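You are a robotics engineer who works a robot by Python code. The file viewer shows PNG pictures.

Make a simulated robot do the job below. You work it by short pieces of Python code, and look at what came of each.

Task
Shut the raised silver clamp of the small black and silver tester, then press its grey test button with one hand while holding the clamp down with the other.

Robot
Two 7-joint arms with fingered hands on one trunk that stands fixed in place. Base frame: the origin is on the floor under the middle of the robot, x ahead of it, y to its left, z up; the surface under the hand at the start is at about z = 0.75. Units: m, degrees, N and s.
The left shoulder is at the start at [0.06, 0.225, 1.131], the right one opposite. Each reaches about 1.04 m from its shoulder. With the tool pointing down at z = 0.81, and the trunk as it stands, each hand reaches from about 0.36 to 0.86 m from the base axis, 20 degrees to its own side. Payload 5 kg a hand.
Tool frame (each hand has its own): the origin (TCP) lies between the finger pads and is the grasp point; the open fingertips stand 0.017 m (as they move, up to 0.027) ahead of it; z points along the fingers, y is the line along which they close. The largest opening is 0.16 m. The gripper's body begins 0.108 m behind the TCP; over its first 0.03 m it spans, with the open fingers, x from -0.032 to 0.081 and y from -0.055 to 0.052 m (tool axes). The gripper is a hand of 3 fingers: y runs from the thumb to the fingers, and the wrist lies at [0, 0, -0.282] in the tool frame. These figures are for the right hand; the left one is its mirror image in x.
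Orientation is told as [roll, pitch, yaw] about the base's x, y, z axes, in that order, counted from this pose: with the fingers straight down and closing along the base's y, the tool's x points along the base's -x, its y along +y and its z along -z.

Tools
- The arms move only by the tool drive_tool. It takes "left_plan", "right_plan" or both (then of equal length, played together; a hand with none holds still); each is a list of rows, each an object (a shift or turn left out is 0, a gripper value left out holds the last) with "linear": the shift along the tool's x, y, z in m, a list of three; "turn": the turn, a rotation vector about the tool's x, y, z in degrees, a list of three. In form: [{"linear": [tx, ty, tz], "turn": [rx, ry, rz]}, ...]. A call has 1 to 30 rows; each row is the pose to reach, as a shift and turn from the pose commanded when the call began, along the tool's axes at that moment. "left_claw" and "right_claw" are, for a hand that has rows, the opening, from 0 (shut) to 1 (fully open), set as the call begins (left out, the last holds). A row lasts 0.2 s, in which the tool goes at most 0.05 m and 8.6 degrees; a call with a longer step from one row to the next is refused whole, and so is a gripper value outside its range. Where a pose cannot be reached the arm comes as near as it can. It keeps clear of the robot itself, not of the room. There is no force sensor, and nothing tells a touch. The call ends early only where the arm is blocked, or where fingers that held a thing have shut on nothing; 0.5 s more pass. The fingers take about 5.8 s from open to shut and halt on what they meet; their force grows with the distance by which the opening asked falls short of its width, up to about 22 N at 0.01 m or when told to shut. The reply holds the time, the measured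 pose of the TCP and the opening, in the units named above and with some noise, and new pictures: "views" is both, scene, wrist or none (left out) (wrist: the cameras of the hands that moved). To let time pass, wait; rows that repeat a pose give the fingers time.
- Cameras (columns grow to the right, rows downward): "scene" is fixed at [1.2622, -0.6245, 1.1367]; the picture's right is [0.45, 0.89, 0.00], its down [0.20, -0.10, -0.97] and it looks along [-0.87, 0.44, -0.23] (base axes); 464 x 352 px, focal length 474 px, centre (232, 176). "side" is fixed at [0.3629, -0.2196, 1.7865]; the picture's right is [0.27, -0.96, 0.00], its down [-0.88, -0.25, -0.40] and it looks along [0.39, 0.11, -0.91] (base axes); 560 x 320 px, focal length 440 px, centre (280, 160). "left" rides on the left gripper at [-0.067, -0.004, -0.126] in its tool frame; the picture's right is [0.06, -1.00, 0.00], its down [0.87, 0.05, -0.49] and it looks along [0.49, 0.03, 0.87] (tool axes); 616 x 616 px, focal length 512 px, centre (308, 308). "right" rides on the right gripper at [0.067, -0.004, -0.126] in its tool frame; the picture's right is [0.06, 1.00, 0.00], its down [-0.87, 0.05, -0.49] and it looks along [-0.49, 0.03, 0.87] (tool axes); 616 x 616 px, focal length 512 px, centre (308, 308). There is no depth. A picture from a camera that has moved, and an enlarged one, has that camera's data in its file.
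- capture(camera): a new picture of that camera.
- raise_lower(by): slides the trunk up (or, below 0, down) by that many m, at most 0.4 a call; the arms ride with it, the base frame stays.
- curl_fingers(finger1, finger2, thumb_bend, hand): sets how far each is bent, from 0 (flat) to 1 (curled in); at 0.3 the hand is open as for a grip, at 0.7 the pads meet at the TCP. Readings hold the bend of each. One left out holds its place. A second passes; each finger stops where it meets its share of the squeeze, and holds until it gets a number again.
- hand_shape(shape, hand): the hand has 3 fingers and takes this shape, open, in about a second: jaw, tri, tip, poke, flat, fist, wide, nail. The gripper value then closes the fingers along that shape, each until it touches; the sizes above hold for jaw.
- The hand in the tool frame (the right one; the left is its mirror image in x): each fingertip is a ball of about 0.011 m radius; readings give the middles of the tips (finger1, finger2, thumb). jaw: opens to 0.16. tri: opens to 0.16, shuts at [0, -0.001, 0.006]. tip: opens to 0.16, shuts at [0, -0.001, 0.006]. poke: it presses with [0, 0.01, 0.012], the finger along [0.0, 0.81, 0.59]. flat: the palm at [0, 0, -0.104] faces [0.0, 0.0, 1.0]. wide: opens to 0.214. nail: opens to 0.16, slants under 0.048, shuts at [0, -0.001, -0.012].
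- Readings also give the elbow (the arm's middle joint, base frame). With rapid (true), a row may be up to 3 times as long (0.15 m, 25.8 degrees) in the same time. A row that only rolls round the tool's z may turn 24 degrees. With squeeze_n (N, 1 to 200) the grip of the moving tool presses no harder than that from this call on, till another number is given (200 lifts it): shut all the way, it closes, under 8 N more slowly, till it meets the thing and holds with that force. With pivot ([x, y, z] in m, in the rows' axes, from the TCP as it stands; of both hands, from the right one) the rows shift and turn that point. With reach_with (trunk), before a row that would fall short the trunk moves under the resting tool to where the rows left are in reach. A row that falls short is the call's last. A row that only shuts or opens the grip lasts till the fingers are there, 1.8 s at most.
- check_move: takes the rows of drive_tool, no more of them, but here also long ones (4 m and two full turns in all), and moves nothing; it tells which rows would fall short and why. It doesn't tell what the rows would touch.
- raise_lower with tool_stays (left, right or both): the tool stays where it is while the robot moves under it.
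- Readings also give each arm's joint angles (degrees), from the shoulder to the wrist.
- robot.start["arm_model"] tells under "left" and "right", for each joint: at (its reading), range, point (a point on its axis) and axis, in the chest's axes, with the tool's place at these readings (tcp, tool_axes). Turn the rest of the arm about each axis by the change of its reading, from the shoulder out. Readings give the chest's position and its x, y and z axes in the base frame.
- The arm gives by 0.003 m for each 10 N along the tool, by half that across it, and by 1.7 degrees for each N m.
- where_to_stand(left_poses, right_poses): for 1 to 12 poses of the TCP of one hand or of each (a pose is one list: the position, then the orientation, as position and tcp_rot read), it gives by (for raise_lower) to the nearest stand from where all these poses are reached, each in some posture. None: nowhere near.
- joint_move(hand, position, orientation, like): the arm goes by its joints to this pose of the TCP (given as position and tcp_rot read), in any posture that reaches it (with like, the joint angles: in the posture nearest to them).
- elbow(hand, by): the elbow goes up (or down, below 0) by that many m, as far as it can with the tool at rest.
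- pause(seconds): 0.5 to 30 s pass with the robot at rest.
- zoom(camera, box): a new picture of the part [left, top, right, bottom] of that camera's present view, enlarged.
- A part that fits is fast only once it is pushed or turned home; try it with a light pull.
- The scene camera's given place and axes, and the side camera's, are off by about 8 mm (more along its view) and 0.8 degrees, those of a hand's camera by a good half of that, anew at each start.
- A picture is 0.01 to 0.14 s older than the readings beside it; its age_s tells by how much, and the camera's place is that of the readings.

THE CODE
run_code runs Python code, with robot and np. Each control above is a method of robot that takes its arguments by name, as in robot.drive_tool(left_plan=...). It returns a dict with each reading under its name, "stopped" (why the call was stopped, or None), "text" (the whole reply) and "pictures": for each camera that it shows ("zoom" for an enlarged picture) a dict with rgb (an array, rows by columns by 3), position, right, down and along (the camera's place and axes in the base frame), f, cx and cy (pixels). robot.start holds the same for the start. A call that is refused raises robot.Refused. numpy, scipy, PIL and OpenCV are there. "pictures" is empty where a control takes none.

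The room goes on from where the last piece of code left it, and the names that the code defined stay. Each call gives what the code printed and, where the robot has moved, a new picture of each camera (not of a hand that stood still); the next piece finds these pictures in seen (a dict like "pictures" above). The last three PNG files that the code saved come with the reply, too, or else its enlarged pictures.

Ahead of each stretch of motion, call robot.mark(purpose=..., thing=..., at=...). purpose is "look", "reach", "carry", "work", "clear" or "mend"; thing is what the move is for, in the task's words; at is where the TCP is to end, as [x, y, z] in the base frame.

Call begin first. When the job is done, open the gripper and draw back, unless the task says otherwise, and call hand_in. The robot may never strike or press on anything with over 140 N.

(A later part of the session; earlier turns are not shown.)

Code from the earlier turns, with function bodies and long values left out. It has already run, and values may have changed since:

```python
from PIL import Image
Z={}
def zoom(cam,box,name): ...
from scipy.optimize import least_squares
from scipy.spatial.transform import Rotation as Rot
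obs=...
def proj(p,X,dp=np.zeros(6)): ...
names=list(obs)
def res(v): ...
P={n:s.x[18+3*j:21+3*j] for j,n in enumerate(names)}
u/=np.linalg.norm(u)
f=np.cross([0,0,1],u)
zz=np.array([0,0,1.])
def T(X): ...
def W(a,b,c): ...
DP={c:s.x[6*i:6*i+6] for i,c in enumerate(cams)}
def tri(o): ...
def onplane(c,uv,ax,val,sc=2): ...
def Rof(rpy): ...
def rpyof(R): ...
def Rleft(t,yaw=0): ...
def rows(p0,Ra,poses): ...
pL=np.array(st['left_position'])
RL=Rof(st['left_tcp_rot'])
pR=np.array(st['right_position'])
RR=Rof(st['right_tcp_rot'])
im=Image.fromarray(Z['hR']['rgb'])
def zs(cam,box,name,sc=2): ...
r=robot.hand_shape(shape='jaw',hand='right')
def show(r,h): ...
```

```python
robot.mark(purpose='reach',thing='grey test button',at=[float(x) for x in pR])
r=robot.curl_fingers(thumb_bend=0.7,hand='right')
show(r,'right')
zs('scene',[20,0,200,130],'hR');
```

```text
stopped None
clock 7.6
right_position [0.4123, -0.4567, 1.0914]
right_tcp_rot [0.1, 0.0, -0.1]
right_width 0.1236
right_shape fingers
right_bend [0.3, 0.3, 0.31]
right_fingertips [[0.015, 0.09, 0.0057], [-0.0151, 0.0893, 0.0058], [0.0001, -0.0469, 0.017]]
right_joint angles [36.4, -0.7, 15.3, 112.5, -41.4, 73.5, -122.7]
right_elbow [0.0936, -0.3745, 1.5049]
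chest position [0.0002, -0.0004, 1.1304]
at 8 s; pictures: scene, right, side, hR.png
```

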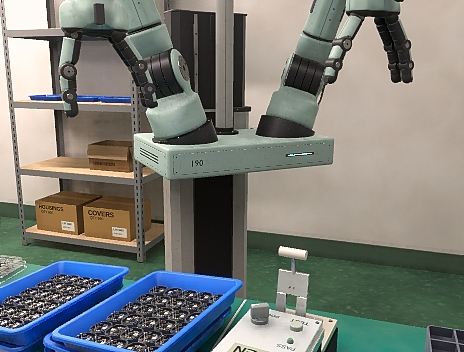

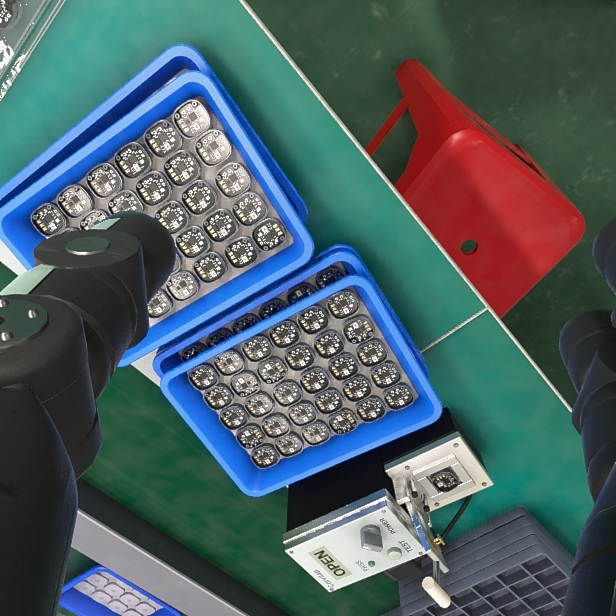

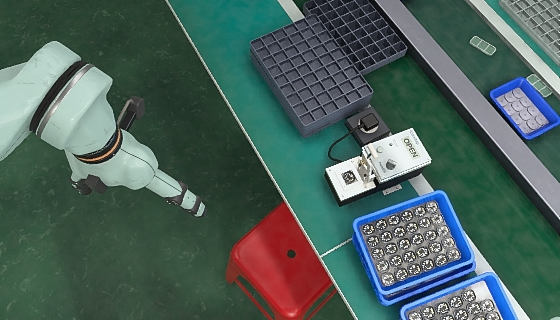

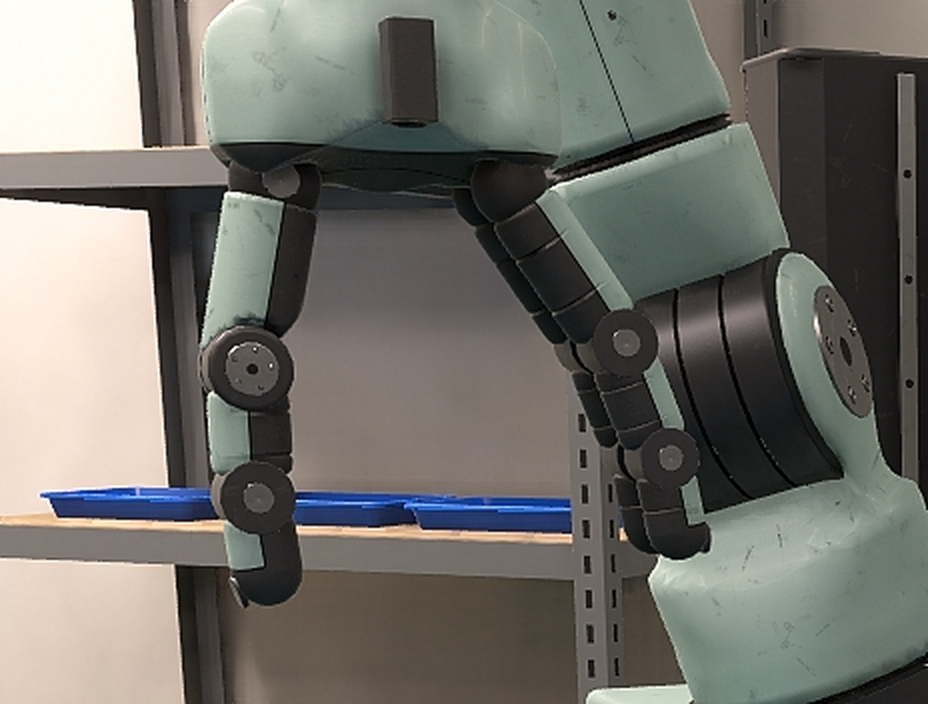

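```python
base={'scene':'sc2','side':'si2','right':'r2'}
SP=robot.start['pictures']
def tri0(o):
    r=least_squares(lambda X:np.concatenate([proj(SP[c],X,DP[base[c]])-np.array(uv) for c,uv in o.items()]),[.8,-.3,.85])
    return T(r.x),r.x,round(r.cost,2)
print('bin',tri0({'side':(353,221),'right':(441,413),'scene':(242,283)}),tri0({'side':(444,191),'right':(251,496)}))
print('tray',tri0({'side':(304,126),'right':(541,553)}))
print('bracket',onplane('si2',(718,548),0,-0.06))
def RL_(t,roll): return Rleft(t)@Rot.from_euler('z',roll,degrees=True).as_matrix()
Rl=RL_(47,35); print('left axes in tester frame',np.array([u,f,zz])@Rl,rpyof(Rl))
def Rright(t,az):
    d=np.array([np.cos(np.radians(az)),np.sin(np.radians(az)),0]); t=np.radians(t)
    z=np.sin(t)*d-np.cos(t)*zz; y=np.cos(t)*d+np.sin(t)*zz
    return np.c_[np.cross(y,z),y,z]
ps=[W(0,-0.035,0.98),W(0,-0.04,0.93),W(0,0.04,0.915),W(0,0.081,0.85)]
print(robot.check_move(left_plan=rows(pL,RL,[(p,Rl) for p in ps]))['text'])
for t,az in [(25,38),(30,38),(35,38),(30,50),(30,25)]:
    R=Rright(t,az); tip=np.array([0,-0.012,0.005])
    ps=[P['btn']+[0,0,h]-R@tip for h in (0.10,0.04,0.004)]
    print(t,az,rpyof(R),robot.check_move(right_plan=rows(pR,RR,[(p,R) for p in ps]))['text'])
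```

```text
bin (array([-0.1045,  0.0716,  0.8311]), array([ 0.669 , -0.3079,  0.8311]), np.float64(0.47)) (array([-0.1191, -0.1506,  0.8338]), array([ 0.7944, -0.4919,  0.8338]), np.float64(1.02))
tray (array([0.1629, 0.0705, 0.8246]), array([ 0.8803, -0.1439,  0.8246]), np.float64(0.73))
bracket [-0.06   -0.0477  0.7643]
left axes in tester frame [[-0.8192  0.5736  0.    ]
 [ 0.3912  0.5587 -0.7314]
 [-0.4195 -0.5991 -0.682 ]] [-41.2971 -24.8022  12.526 ]
every row is in reach
left fingertips at the last pose, as now bent (base frame): [[0.77, -0.165, 0.798], [0.744, -0.171, 0.786], [0.737, -0.312, 0.902]]
25 38 [ 25.   0. -52.] every row is in reach
right fingertips at the last pose, as now bent (base frame): [[0.911, -0.261, 0.906], [0.929, -0.285, 0.906], [0.826, -0.347, 0.838]]
30 38 [ 30.   0. -52.] every row is in reach
right fingertips at the last pose, as now bent (base frame): [[0.907, -0.264, 0.914], [0.926, -0.287, 0.914], [0.828, -0.346, 0.836]]
35 38 [ 35.   0. -52.] every row is in reach
right fingertips at the last pose, as now bent (base frame): [[0.904, -0.267, 0.921], [0.922, -0.29, 0.921], [0.83, -0.344, 0.834]]
30 50 [ 30.   0. -40.] every row is in reach
right fingertips at the last pose, as now bent (base frame): [[0.892, -0.253, 0.914], [0.915, -0.272, 0.914], [0.831, -0.349, 0.836]]
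30 25 [ 30.   0. -65.] every row is in reach
right fingertips at the last pose, as now bent (base frame): [[0.921, -0.279, 0.914], [0.934, -0.306, 0.914], [0.825, -0.341, 0.836]]
at 8 s; pictures: scene, side
```

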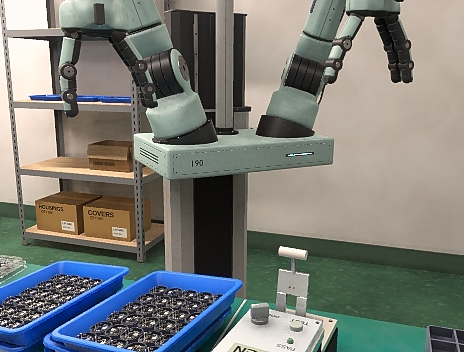

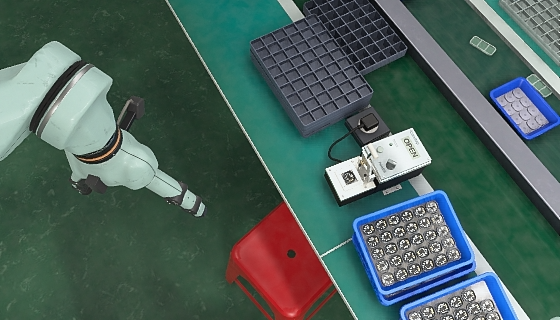

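```python
from scipy.spatial.transform import Slerp
cmd={'left':(pL.copy(),RL.copy()),'right':(pR.copy(),RR.copy())}
def path(h,p1,R1,n,via=None,turn_by=1.0):
    p0,Ra=cmd[h]; sl=Slerp([0,1],Rot.from_matrix([Ra,R1])); out=[]
    for i in range(1,n+1):
        s_=i/n; s_=0.5-0.5*np.cos(np.pi*s_)
        p=p0+(p1-p0)*s_ if via is None else (1-s_)**2*p0+2*s_*(1-s_)*via+s_**2*p1
        out.append((p,sl(min(1,s_/turn_by)).as_matrix()))
    return out
def go(**kw):
    a={}
    for h,poses in kw.items(): a[h+'_plan']=rows(*cmd[h],poses)
    r=robot.drive_tool(**a)
    for h,poses in kw.items(): cmd[h]=poses[-1]; show(r,h); print('cmd',poses[-1][0],rpyof(poses[-1][1]))
    return r
def tips(r,h):
    R=Rof(r[h+'_tcp_rot']); return np.array([T(np.array(r[h+'_position'])+R@np.array(t)) for t in r[h+'_fingertips']])
pre=W(0,-0.03,0.975)
robot.mark(purpose='reach',thing='raised silver clamp',at=[float(x) for x in pre])
r=robot.curl_fingers(thumb_bend=0.75,hand='left')
r=go(left=path('left',pre,Rl,17,via=W(0,0.05,1.03)))
print(tips(r,'left')); print(r['right_fingertips'],r['right_bend'])
zs('scene',[200,150,400,350],'a');zs('right',[340,396,560,616],'b');zs('scene',[20,0,200,130],'hR');
```

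```text
Traceback (most recent call last):
  File "code13", line 21, in <module>
    r=go(left=path('left',pre,Rl,17,via=W(0,0.05,1.03)))
  File "code13", line 13, in go
    r=robot.drive_tool(**a)
Refused: row 6 steps farther than a row can; nothing moved
at 9 s; pictures: scene, right, left, side
```

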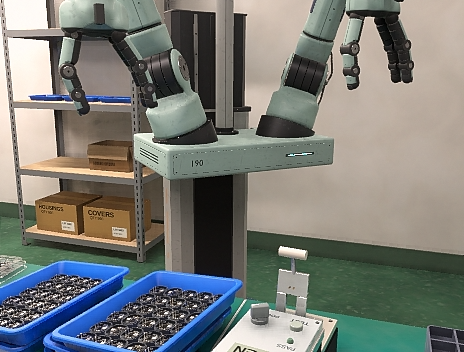

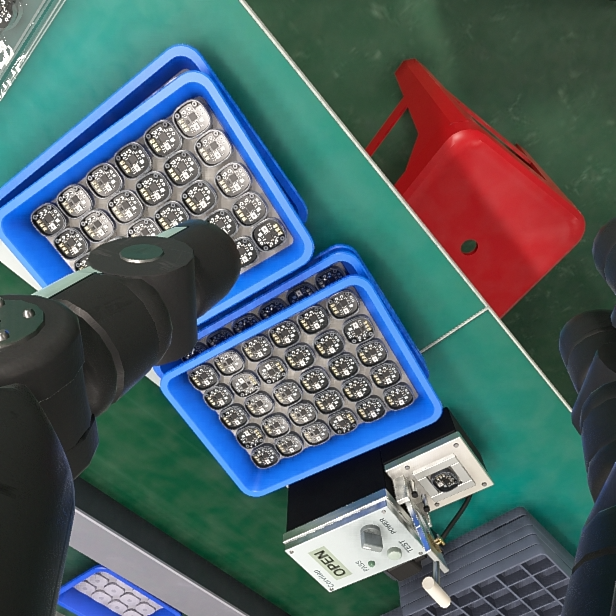

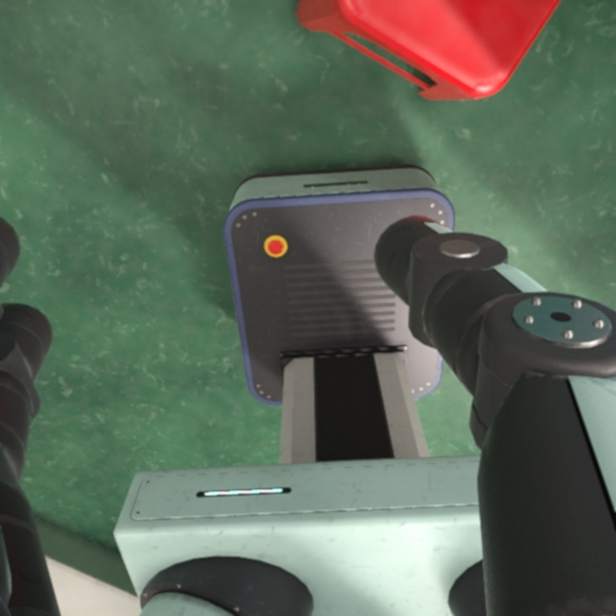

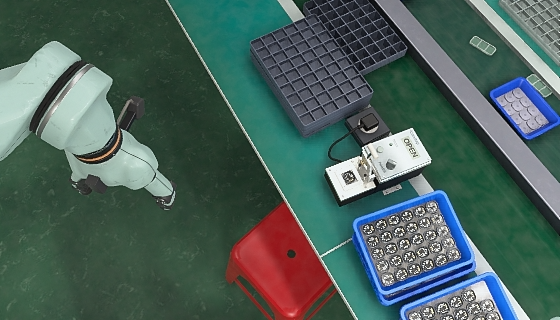

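```python
def apath(h,p1,R1,via=None,turn_by=1.0,ms=0.047,ma=8.0,nmin=2):
    for n in range(nmin,31):
        ps=path(h,p1,R1,n,via,turn_by); q=[cmd[h]]+ps
        if all(np.linalg.norm(b[0]-a[0])<=ms and Rot.from_matrix(a[1].T@b[1]).magnitude()<=np.radians(ma) for a,b in zip(q,q[1:])): return ps
    raise ValueError
r=go(left=apath('left',pre,Rl,via=W(0,0.14,1.07)))
print(tips(r,'left')); print(r['right_fingertips'],r['right_bend'])
zs('scene',[200,150,400,350],'a');zs('right',[340,396,560,616],'b');zs('scene',[20,0,200,130],'hR');
```

```text
stopped None
clock 12.7
left_position [0.8128, -0.3255, 0.9754]
left_tcp_rot [-41.1, -24.9, 12.5]
left_width 0.0784
left_shape fingers
left_bend [0.3, 0.3, 0.75]
left_fingertips [[-0.0148, 0.0916, 0.0057], [0.0148, 0.0918, 0.0058], [0.0003, -0.0012, -0.0016]]
left_joint angles [-27.6, 79.3, 10.8, 39.9, -22.2, 33.1, 116.2]
left_elbow [0.4145, 0.0554, 1.2309]
chest position [0.0003, -0.0007, 1.1299]
cmd [ 0.8139 -0.3235  0.975 ] [-41.2971 -24.8022  12.526 ]
[[ 0.0626  0.0105  0.9231]
 [ 0.0385  0.0221  0.9105]
 [-0.0031 -0.0303  0.9771]]
[[0.015, 0.09, 0.0057], [-0.0151, 0.0893, 0.0058], [-0.0008, -0.0118, 0.0051]] [0.3, 0.3, 0.7]
at 13 s; pictures: scene, right, left, side, a.png, b.png, hR.png
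```

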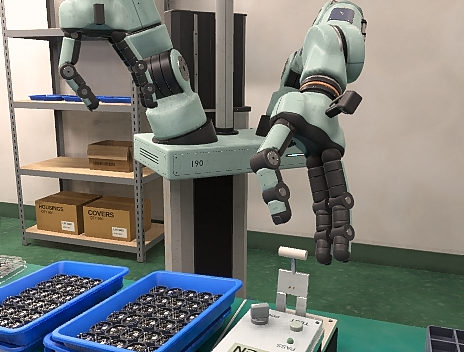

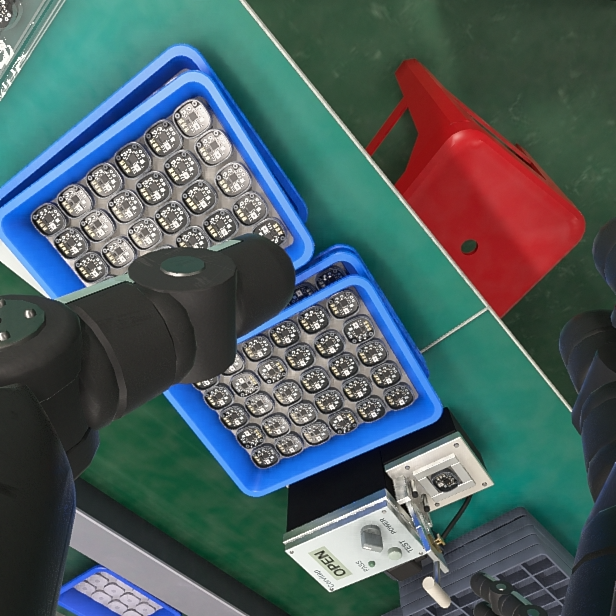

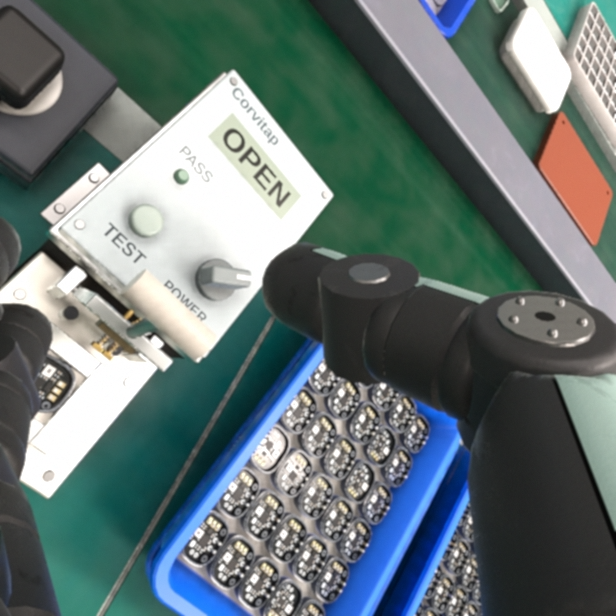

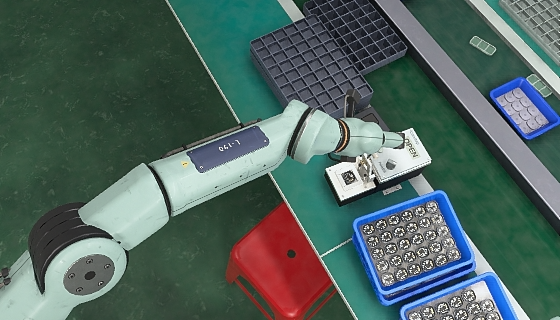

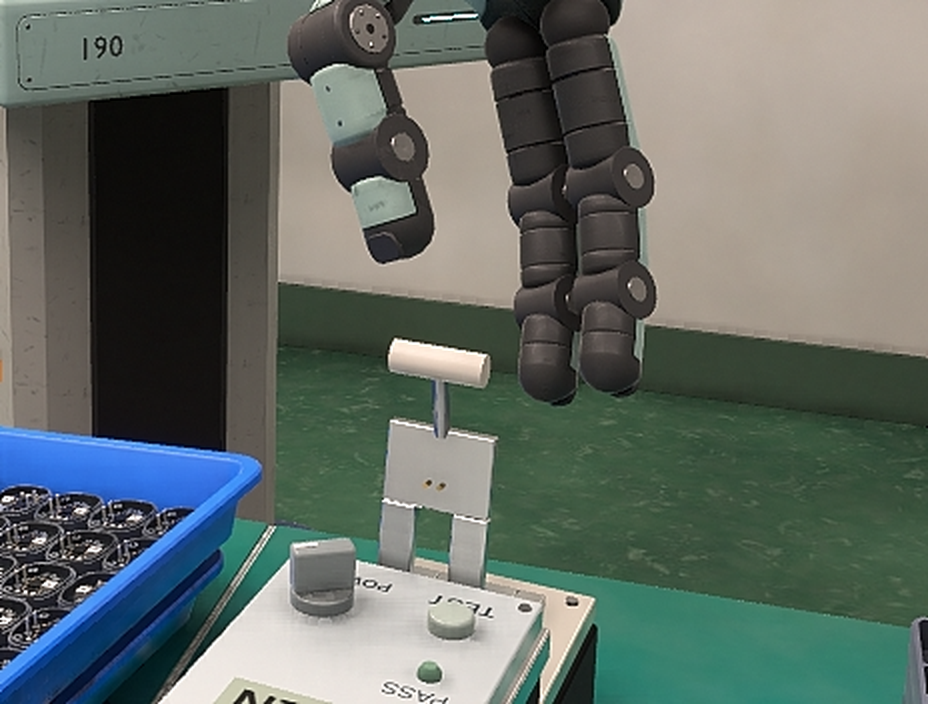

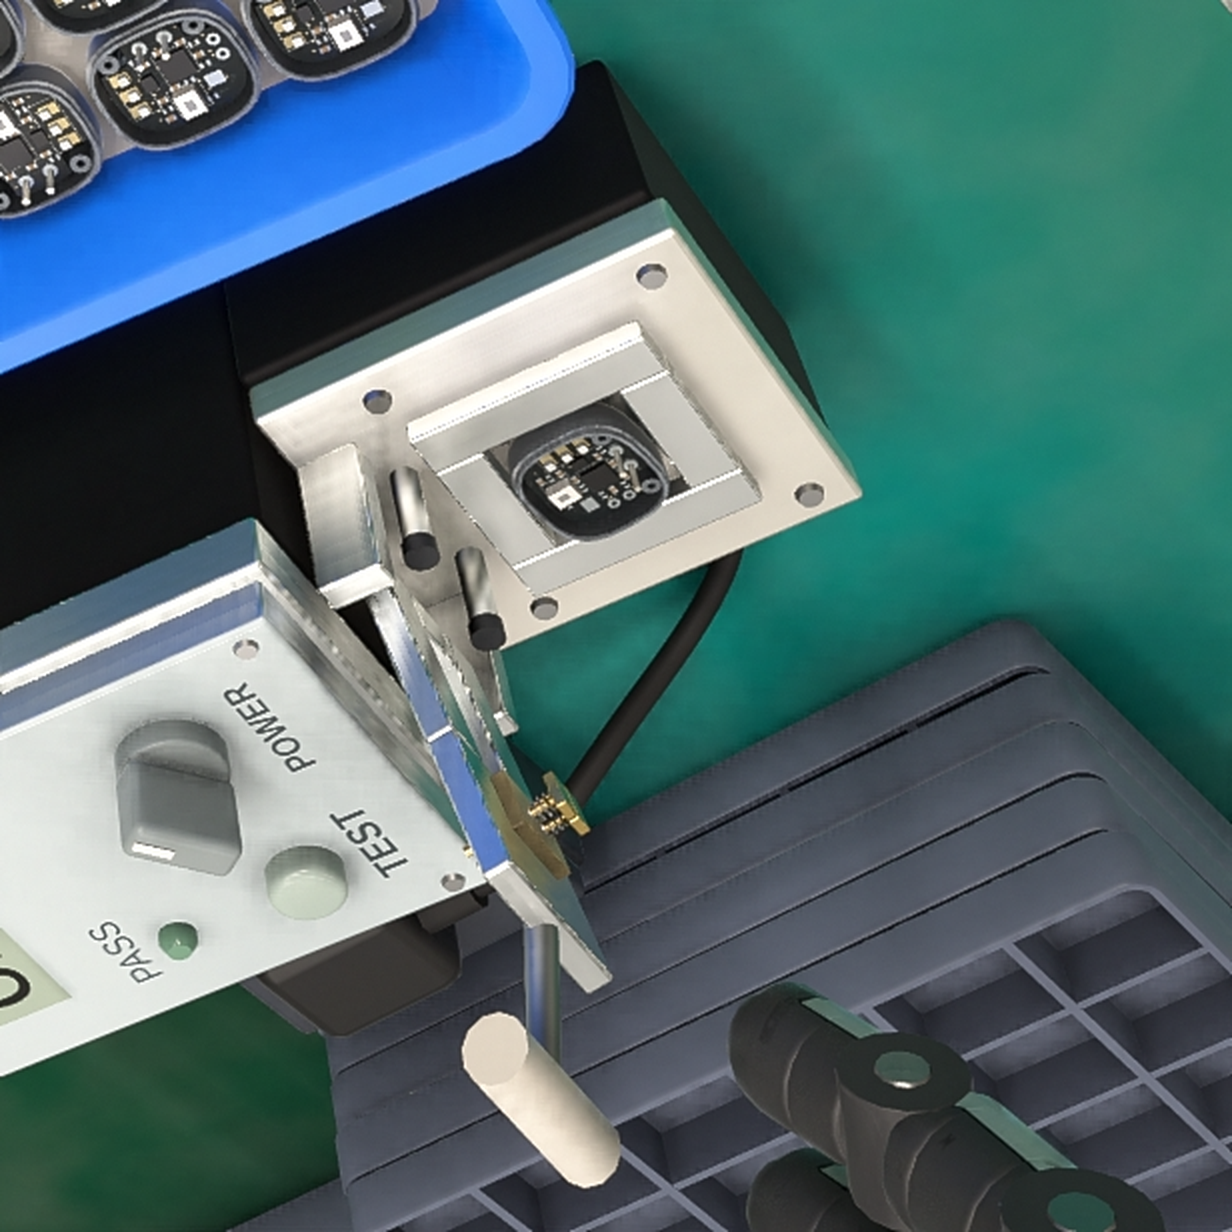

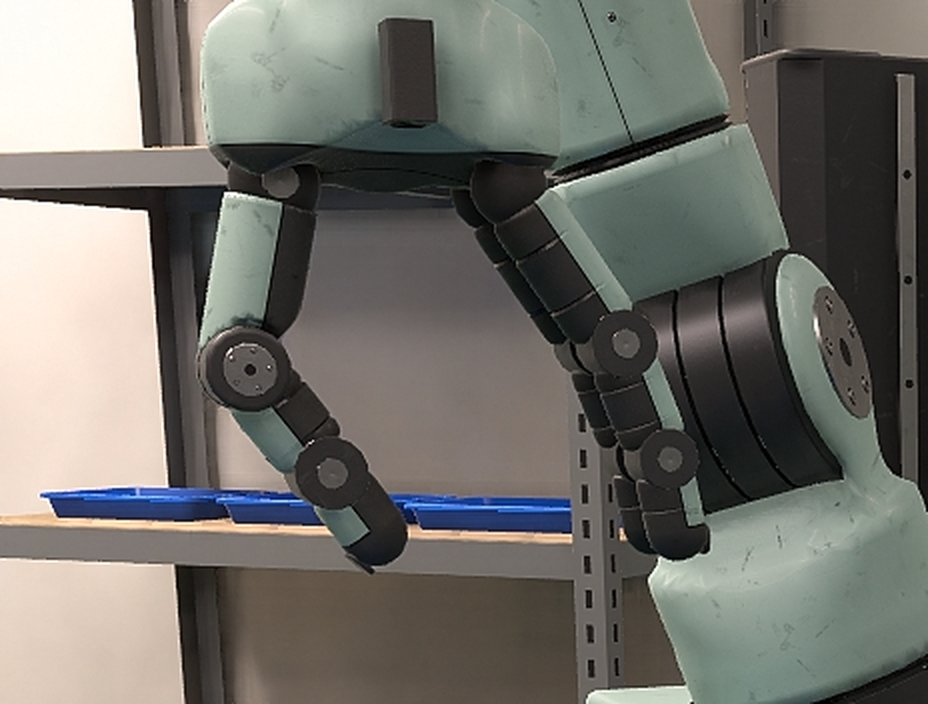

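```python
rL1=r
zs('left',[0,130,380,510],'l1');zs('scene',[255,185,365,275],'sc3');zs('side',[345,105,435,175],'si3');
print({k:v for k,v in Z['l1'].items() if k!='rgb'}); print({k:v for k,v in seen['left'].items() if k!='rgb'})
tp=tips(r,'left')
for t in tp: print(2*proj(Z['sc3'],W(*t),DP['sc2']),2*proj(Z['si3'],W(*t),DP['si2']),2*proj(Z['l1'],W(*t)),2*proj(Z['b'],W(*t),DP['r2']))
for n in ['btn','scrT','led','B','D','hL','hR','mark','postL']: print(n,2*proj(Z['l1'],P[n]))
print(proj(seen['right'],W(*tips(r,'right')[2])))
```

```text
{'position': array([ 0.8131, -0.2426,  1.091 ]), 'right': array([-0.1623, -0.8064,  0.5687]), 'down': array([-0.986 ,  0.1548, -0.0619]), 'along': array([-0.0381, -0.5708, -0.8202]), 'f': 830.6, 'cx': 499.3, 'cy': 288.5, 'age_s': 0.016}
{'position': array([ 0.8131, -0.2426,  1.091 ]), 'right': array([-0.1623, -0.8064,  0.5687]), 'down': array([-0.986 ,  0.1548, -0.0619]), 'along': array([-0.0381, -0.5708, -0.8202]), 'f': 512.4, 'cx': 308.0, 'cy': 308.0, 'age_s': 0.016}
[752.8571 578.9945] [200.5978 248.1826] [-63.2326 390.0276] [ 812.3023 1208.1059]
[614.704  602.3862] [193.793  370.5518] [ 52.9922 678.6118] [ 793.2275 1046.9567]
[280.0229 263.6206] [529.398 315.937] [1026.5947  525.1252] [ 493.229  1442.9509]
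btn [540.2977 345.0701]
scrT [318.1232 360.5193]
led [653.3845 197.1978]
B [ 201.7807 1193.2772]
D [115.174  588.3231]
hL [511.8844 556.7972]
hR [742.4076 776.1856]
mark [854.8277 533.7998]
postL [278.1264 644.7134]
[263.8174 285.8268]
at 13 s; pictures: l1.png, sc3.png, si3.png
```

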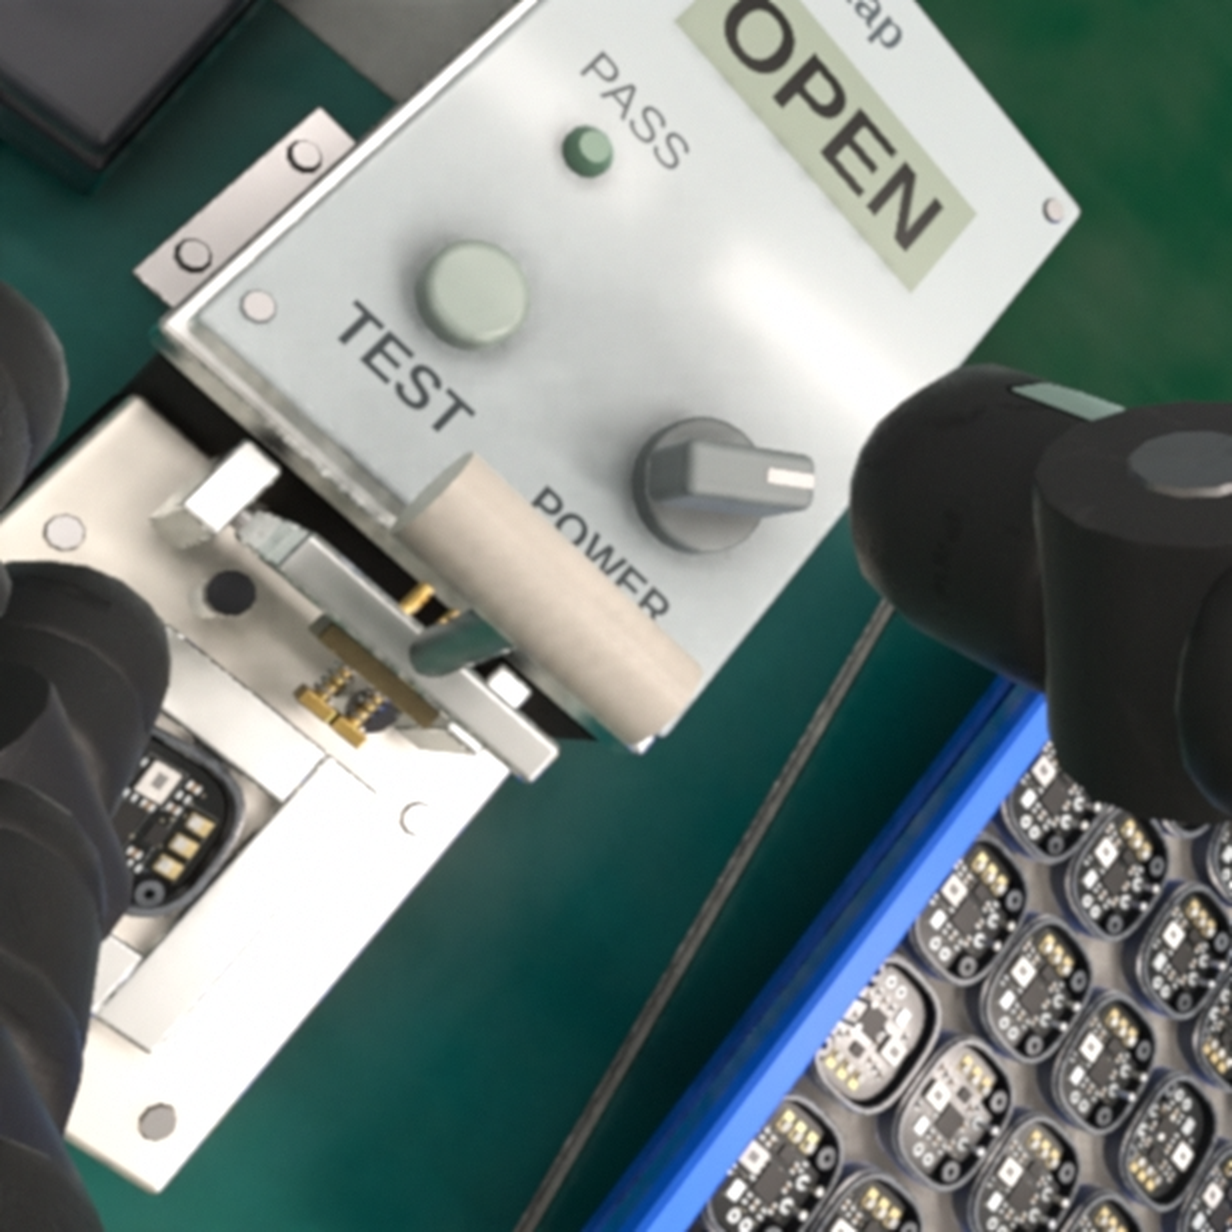

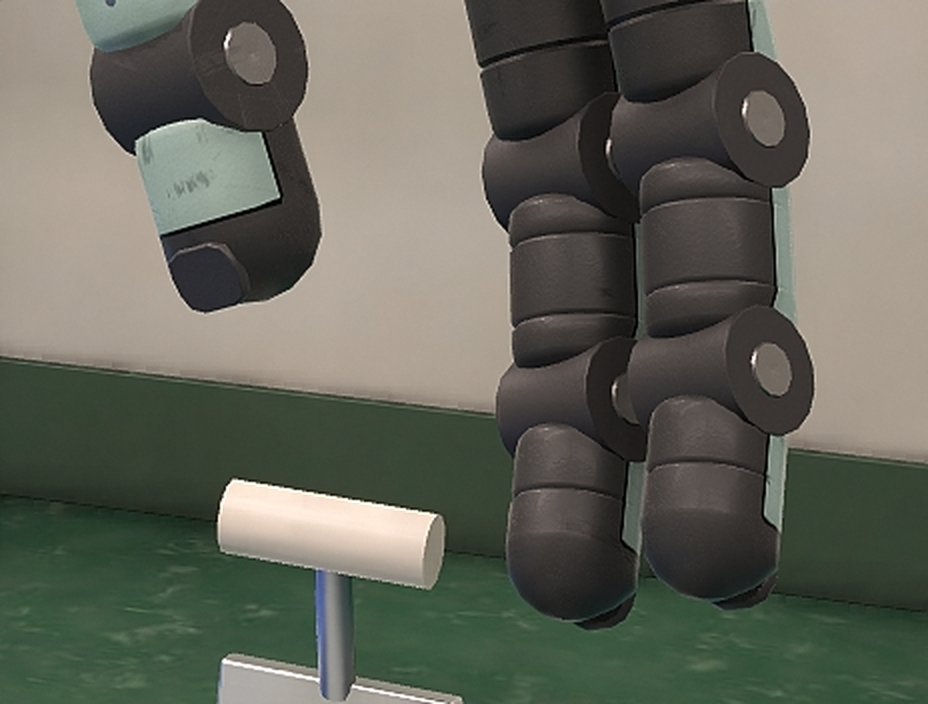

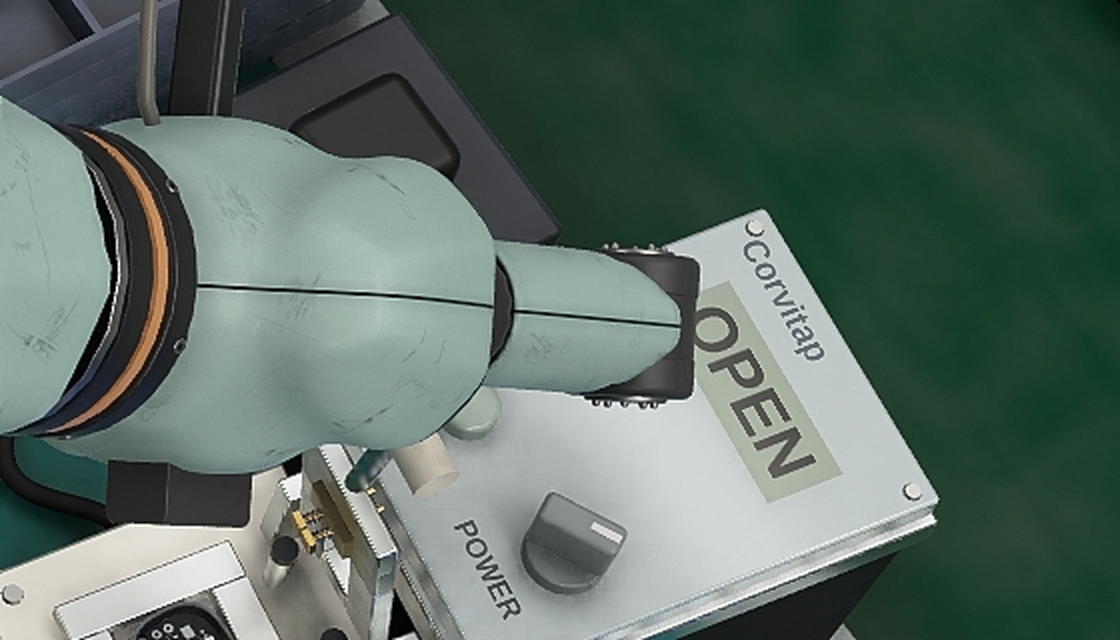

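```python
l1={'btn':(477,290),'scrT':(258,306),'led':(594,148),'B':(157,1122),'D':(65,531),'C':(420,818),'hL':(437,497),'hR':(668,712),'mark':(790,476),'postL':(230,592),'plRb':(558,750),'plRf':(529,781)}
for n,uv in l1.items(): obs[n]['l1']=uv
Z['rw']=seen['right']
known=[(W(*tp[0]),{'sc3':(707,535),'b':(808,1222)}),(W(*tp[1]),{'sc3':(570,557),'b':(792,1045),'l1':(55,665)}),(W(*tp[2]),{'sc3':(245,228),'l1':(985,500)}),(W(*tips(rL1,'right')[2]),{'rw':(510,552)})]
grp={'sc2':0,'sc3':0,'si2':1,'si3':1,'r2':2,'b':2,'rw':2,'l1':3}
sg=[(.008,.8),(.008,.8),(.004,.45),(.004,.5)]
def res2(v):
    out=[]
    for i in range(4):
        d=v[6*i:6*i+6]; out+=list(d[:3]/sg[i][0]*1.5)+list(d[3:]/np.radians(sg[i][1])*1.5)
    for j,n in enumerate(names):
        X=v[24+3*j:27+3*j]
        for c,uv in obs[n].items():
            i=grp[c]; out+=list((proj(Z[c],X,v[6*i:6*i+6])-np.array(uv)/2)/1.0)
    for X,o in known:
        for c,uv in o.items():
            i=grp[c]; spx=0.001*Z[c]['f']/np.linalg.norm(X-Z[c]['position'])
            out+=list((proj(Z[c],X,v[6*i:6*i+6])-np.array(uv)/2)/spx)
    return np.array(out)
s2=least_squares(res2,np.r_[np.zeros(24),np.concatenate([P[n] for n in names])])
print(s2.cost)
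for i in range(4): print(i,s2.x[6*i:6*i+3],np.degrees(s2.x[6*i+3:6*i+6]))
cov=np.linalg.inv(s2.jac.T@s2.jac)
P2={n:s2.x[24+3*j:27+3*j] for j,n in enumerate(names)}
for j,n in enumerate(names): print(n,P2[n],T(P2[n]),T(P2[n])-T(P[n]),np.sqrt(np.diag(cov)[24+3*j:27+3*j]))
print(res2(s2.x)[24:].round(1))
```

```text
31.694106672868244
0 [ 0.009  -0.0006  0.0098] [0.7452 0.0928 0.3331]
1 [ 0.0015  0.0031 -0.0024] [-0.1972 -0.2298 -0.1416]
2 [ 0.0052  0.0018 -0.0052] [-0.1004  0.3184  0.3121]
3 [0.0009 0.0005 0.0046] [-0.1045  0.6669 -0.5763]
btn [ 0.8549 -0.3275  0.8533] [ 0.0298 -0.0585  0.8533] [ 0.008  -0.0016 -0.0059] [0.0006 0.0005 0.0006]
scrT [ 0.8556 -0.2977  0.8494] [ 0.0487 -0.0354  0.8494] [ 0.0079 -0.0014 -0.0058] [0.0006 0.0005 0.0006]
scrP [ 0.7915 -0.3484  0.8489] [-0.033  -0.0358  0.8489] [ 0.0073 -0.0017 -0.0057] [0.001  0.0006 0.001 ]
A [ 0.794  -0.2265  0.8026] [0.0441 0.0587 0.8026] [ 0.008  -0.0011 -0.0067] [0.0007 0.0006 0.0008]
B [ 0.7374 -0.271   0.8022] [-0.0279  0.0585  0.8022] [ 0.0075 -0.0013 -0.0066] [0.0007 0.0006 0.0008]
C [ 0.7741 -0.3186  0.8025] [-0.0283 -0.0016  0.8025] [ 0.0073 -0.0017 -0.0061] [0.0007 0.0006 0.0008]
D [ 0.8309 -0.2742  0.8025] [ 0.0437 -0.0016  0.8025] [ 0.0081 -0.0016 -0.0067] [0.0007 0.0006 0.0009]
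hR [ 0.7956 -0.3157  0.9225] [-0.0097 -0.0126  0.9225] [ 0.0067 -0.001  -0.005 ] [0.0005 0.0004 0.0005]
hL [ 0.8226 -0.2947  0.923 ] [ 0.0246 -0.0127  0.923 ] [ 0.0068 -0.0009 -0.005 ] [0.0005 0.0004 0.0005]
mark [ 0.8206 -0.3643  0.8706] [-0.0199 -0.0663  0.8706] [ 0.0076 -0.0019 -0.0058] [0.0006 0.0005 0.0006]
postR [ 0.7961 -0.3093  0.8203] [-0.0053 -0.0078  0.8203] [ 0.0076 -0.0016 -0.0062] [0.001  0.0006 0.0011]
postL [ 0.8175 -0.2923  0.821 ] [ 0.022  -0.0077  0.821 ] [ 0.007  -0.0012 -0.0056] [0.0007 0.0005 0.0008]
blkR [ 0.7922 -0.3249  0.832 ] [-0.018  -0.0177  0.832 ] [ 0.0074 -0.0016 -0.006 ] [0.001  0.0006 0.001 ]
plRb [ 0.7906 -0.3125  0.8943] [-0.0116 -0.007   0.8943] [ 0.0074 -0.0016 -0.0056] [0.0005 0.0004 0.0005]
plLb [ 0.8213 -0.2879  0.8945] [ 0.0277 -0.0065  0.8945] [ 0.0074 -0.0012 -0.0055] [0.0006 0.0005 0.0005]
plRf [ 0.7877 -0.3087  0.8935] [-0.0115 -0.0022  0.8935] [ 0.0077 -0.0015 -0.0059] [0.0005 0.0004 0.0005]
plLf [ 0.8181 -0.2847  0.8939] [ 0.0271 -0.002   0.8939] [ 0.0074 -0.0012 -0.0055] [0.0009 0.0005 0.0008]
led [ 0.8763 -0.3503  0.8511] [ 0.0325 -0.0896  0.8511] [ 0.0077 -0.0018 -0.0057] [0.0007 0.0005 0.0008]
jointR [ 0.7935 -0.3164  0.8649] [-0.0117 -0.0118  0.8649] [ 0.0075 -0.0016 -0.0058] [0.0006 0.0005 0.0006]
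[ 0.4  0.9  0.1 -0.   0.8  0.5  0.8  0.6  0.2  0.3  0.2  0.5  0.2  0.4  0.   0.2  0.1 -0.   0.1 -0.  -0.5  0.3 -0.2 -0.1  0.2  0.2  0.2 -0.5  0.2 -0.3  0.1
  0.   0.6  0.1 -0.2  0.1 -0.5  0.2 -0.2 -0.1 -0.3  0.1 -0.1  0.1 -0.   1.4 -0.  -0.4 -0.1 -1.2 -0.3 -1.  -0.8 -0.9 -0.4  0.8 -0.  -0.4 -0.4 -0.9  0.7  0.5
  0.2 -0.3  0.3 -0.   0.8  0.5 -0.2  0.1 -0.1  0.1  0.1  0.9 -0.1  0.4 -0.3 -0.2  0.1 -0.   0.  -0.  -0.1  0.2  0.  -1.2 -0.5  0.  -0.1  0.7 -0.4 -0.2 -0.1
 -1.1  0.  -0.5 -0.7 -0.7 -0.  -0.3  0.4  0.  -0.   0.  -0.   0.   0.3  0.2  0.   0.1 -0.2  0.   0.6 -0.4 -0.5 -0.3  0.1  0.7  0.2 -1.1  0.5  0.8 -0.4  1.7
 -0.8 -0.1 -0.5 -0.3  0.9  1.2  0.2  1.2]
at 13 s; pictures: none, as the robot has not moved
```

```python
P=P2; O=(P['C']+P['D'])/2; O[2]=0
DP={c:s2.x[6*i:6*i+6] for c,i in grp.items()}
for n in ['hL','hR','btn','postL','blkR']: print(n,T(P[n]))
tipL=np.array([0,-0.0012,-0.0016])
HF,HZ=-0.0157,0.823
p1=W(0,-0.034,0.921)-Rl@tipL
robot.mark(purpose='reach',thing='raised silver clamp',at=[float(x) for x in p1])
r=go(left=apath('left',p1,Rl,via=W(0,-0.038,0.955),nmin=5))
print(tips(r,'left'))
zs('scene',[220,200,380,340],'a');zs('right',[340,396,560,616],'b');
```

```text
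hL [ 0.0169 -0.0111  0.923 ]
hR [-0.0174 -0.011   0.9225]
btn [ 0.0221 -0.0568  0.8533]
postL [ 0.0143 -0.006   0.821 ]
blkR [-0.0257 -0.0161  0.832 ]
stopped None
clock 14.1
left_position [0.8257, -0.324, 0.9192]
left_tcp_rot [-41.3, -24.9, 12.5]
left_width 0.0784
left_shape fingers
left_bend [0.3, 0.3, 0.75]
left_fingertips [[-0.0148, 0.0916, 0.0057], [0.0148, 0.0918, 0.0058], [0.0003, -0.0012, -0.0016]]
left_joint angles [-26.0, 86.3, 11.9, 33.5, -21.3, 32.3, 112.7]
left_elbow [0.4193, 0.0477, 1.1803]
chest position [0.0003, -0.0005, 1.1299]
cmd [ 0.8243 -0.3231  0.9192] [-41.2971 -24.8022  12.526 ]
[[ 0.066   0.0051  0.8667]
 [ 0.0419  0.0167  0.8541]
 [ 0.0003 -0.0354  0.9209]]
at 14 s; pictures: scene, left, side, a.png, b.png
```

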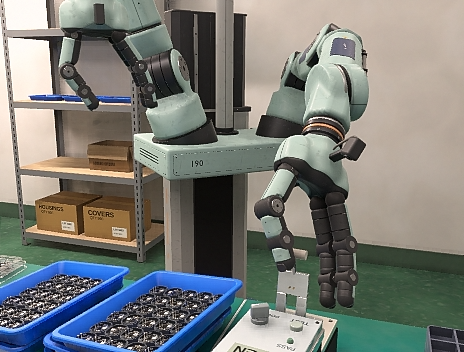

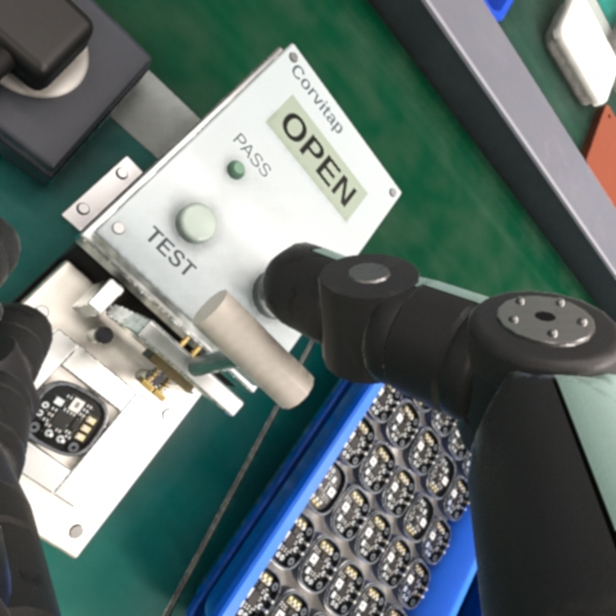

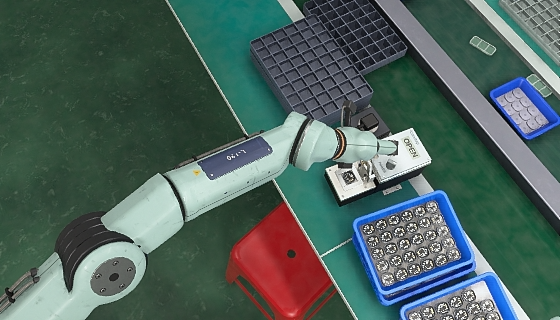

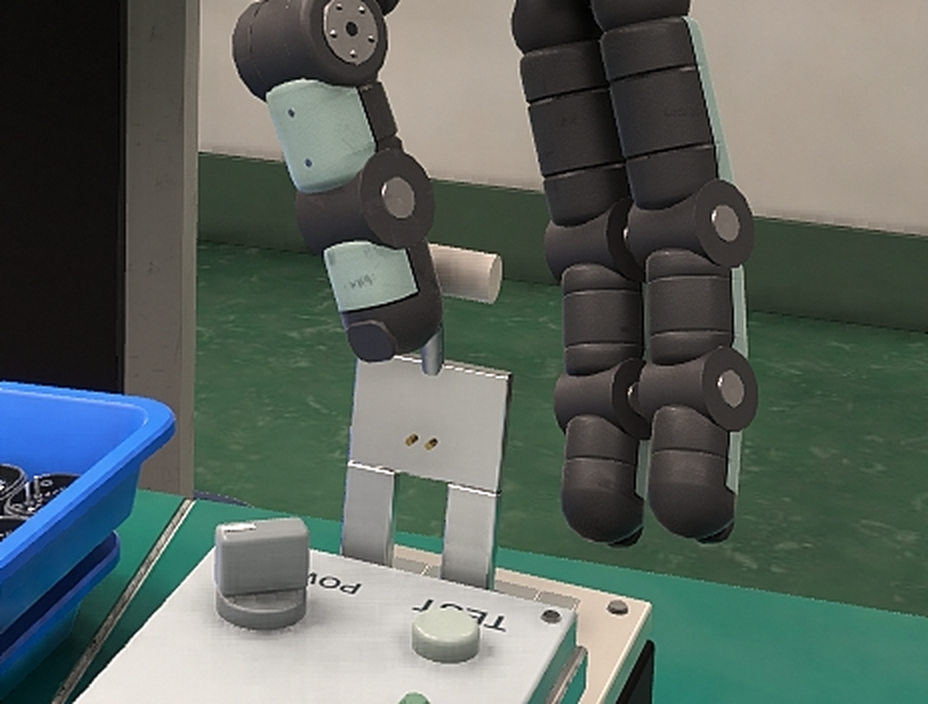

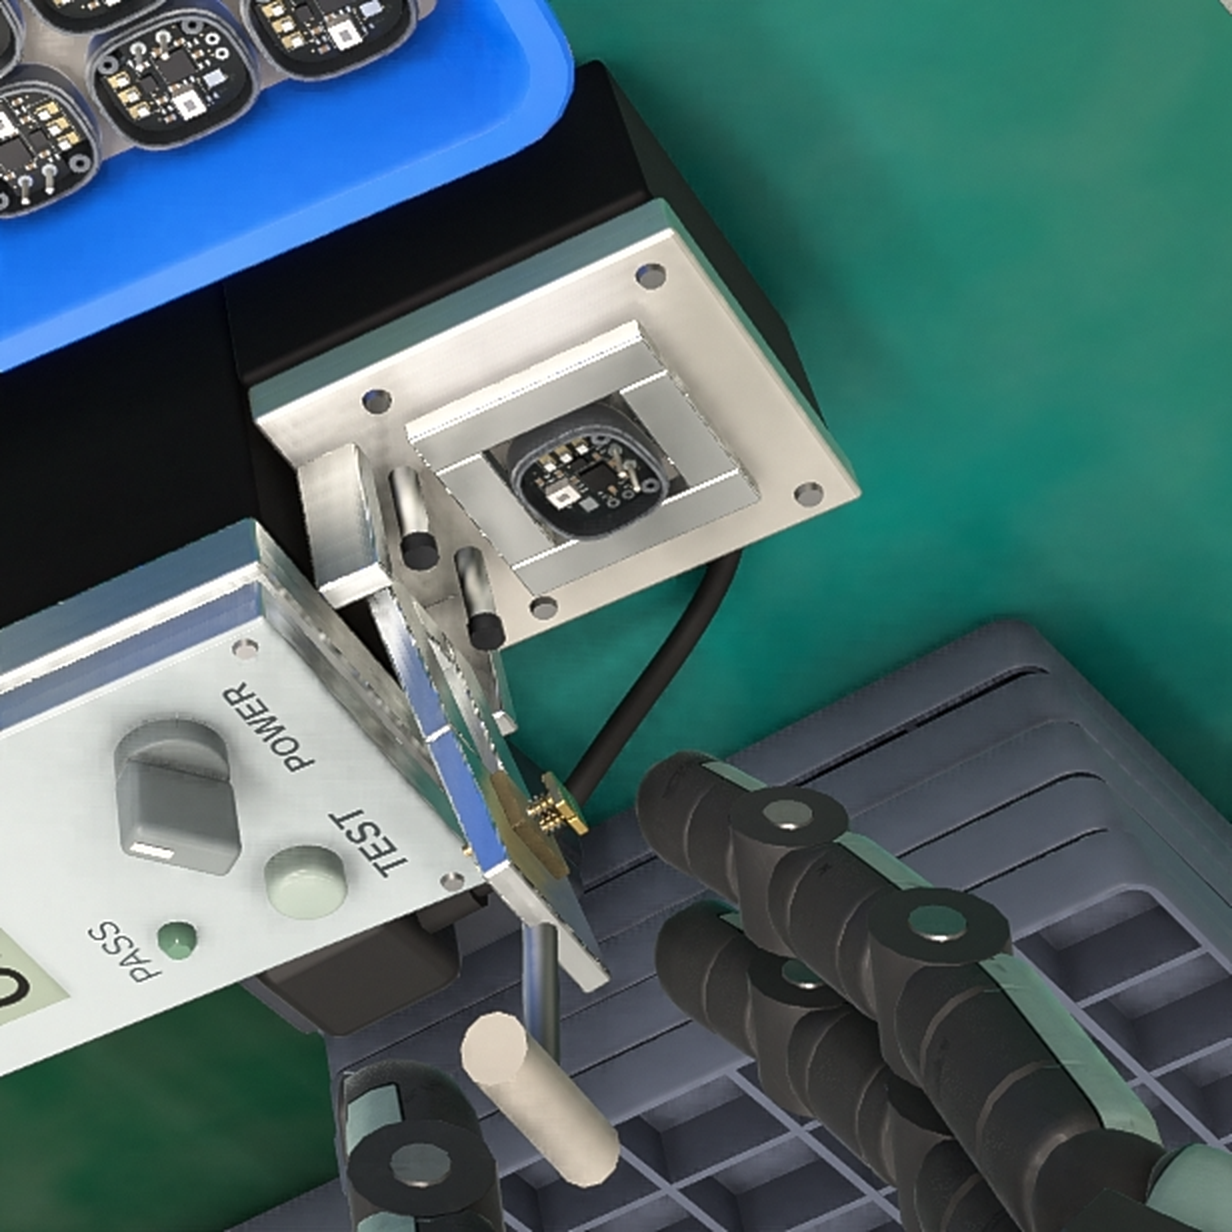

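```python
def arcpose(a,rad=None):
    k=np.clip((100-a)/(100-22),0,1)
    if rad is None: rad=0.099+0.002*k
    R=RL_(47-7*k,35); a=np.radians(a)
    return (W(0,HF+rad*np.cos(a),HZ+rad*np.sin(a))-R@tipL,R)
ps=[arcpose(a) for a in [98,95,91,86,80,74,68,62,56,50,44,38,33,28,24,21]]
robot.mark(purpose='work',thing='raised silver clamp',at=[float(x) for x in ps[-1][0]])
r=go(left=ps)
print(tips(r,'left'))
zs('side',[300,125,440,225],'a');zs('right',[340,396,560,616],'b');zs('scene',[240,232,380,352],'c');
```

```text
stopped None
clock 17.8
left_position [0.7531, -0.2354, 0.8566]
left_tcp_rot [-34.4, -21.8, 9.8]
left_width 0.0789
left_shape fingers
left_bend [0.3, 0.3, 0.75]
left_fingertips [[-0.0148, 0.0916, 0.0057], [0.0148, 0.0918, 0.0058], [-0.0002, -0.0021, -0.0012]]
left_joint angles [-22.5, 71.9, 5.6, 69.6, -17.4, 14.1, 120.9]
left_elbow [0.4223, 0.1093, 1.2667]
chest position [0.0002, -0.0006, 1.1299]
cmd [ 0.7548 -0.2343  0.8573] [-34.5027 -21.6347   9.8437]
[[ 0.0635  0.1258  0.8097]
 [ 0.0394  0.1388  0.7985]
 [-0.0024  0.0778  0.8587]]
at 18 s; pictures: scene, left, side, a.png, b.png, c.png
```

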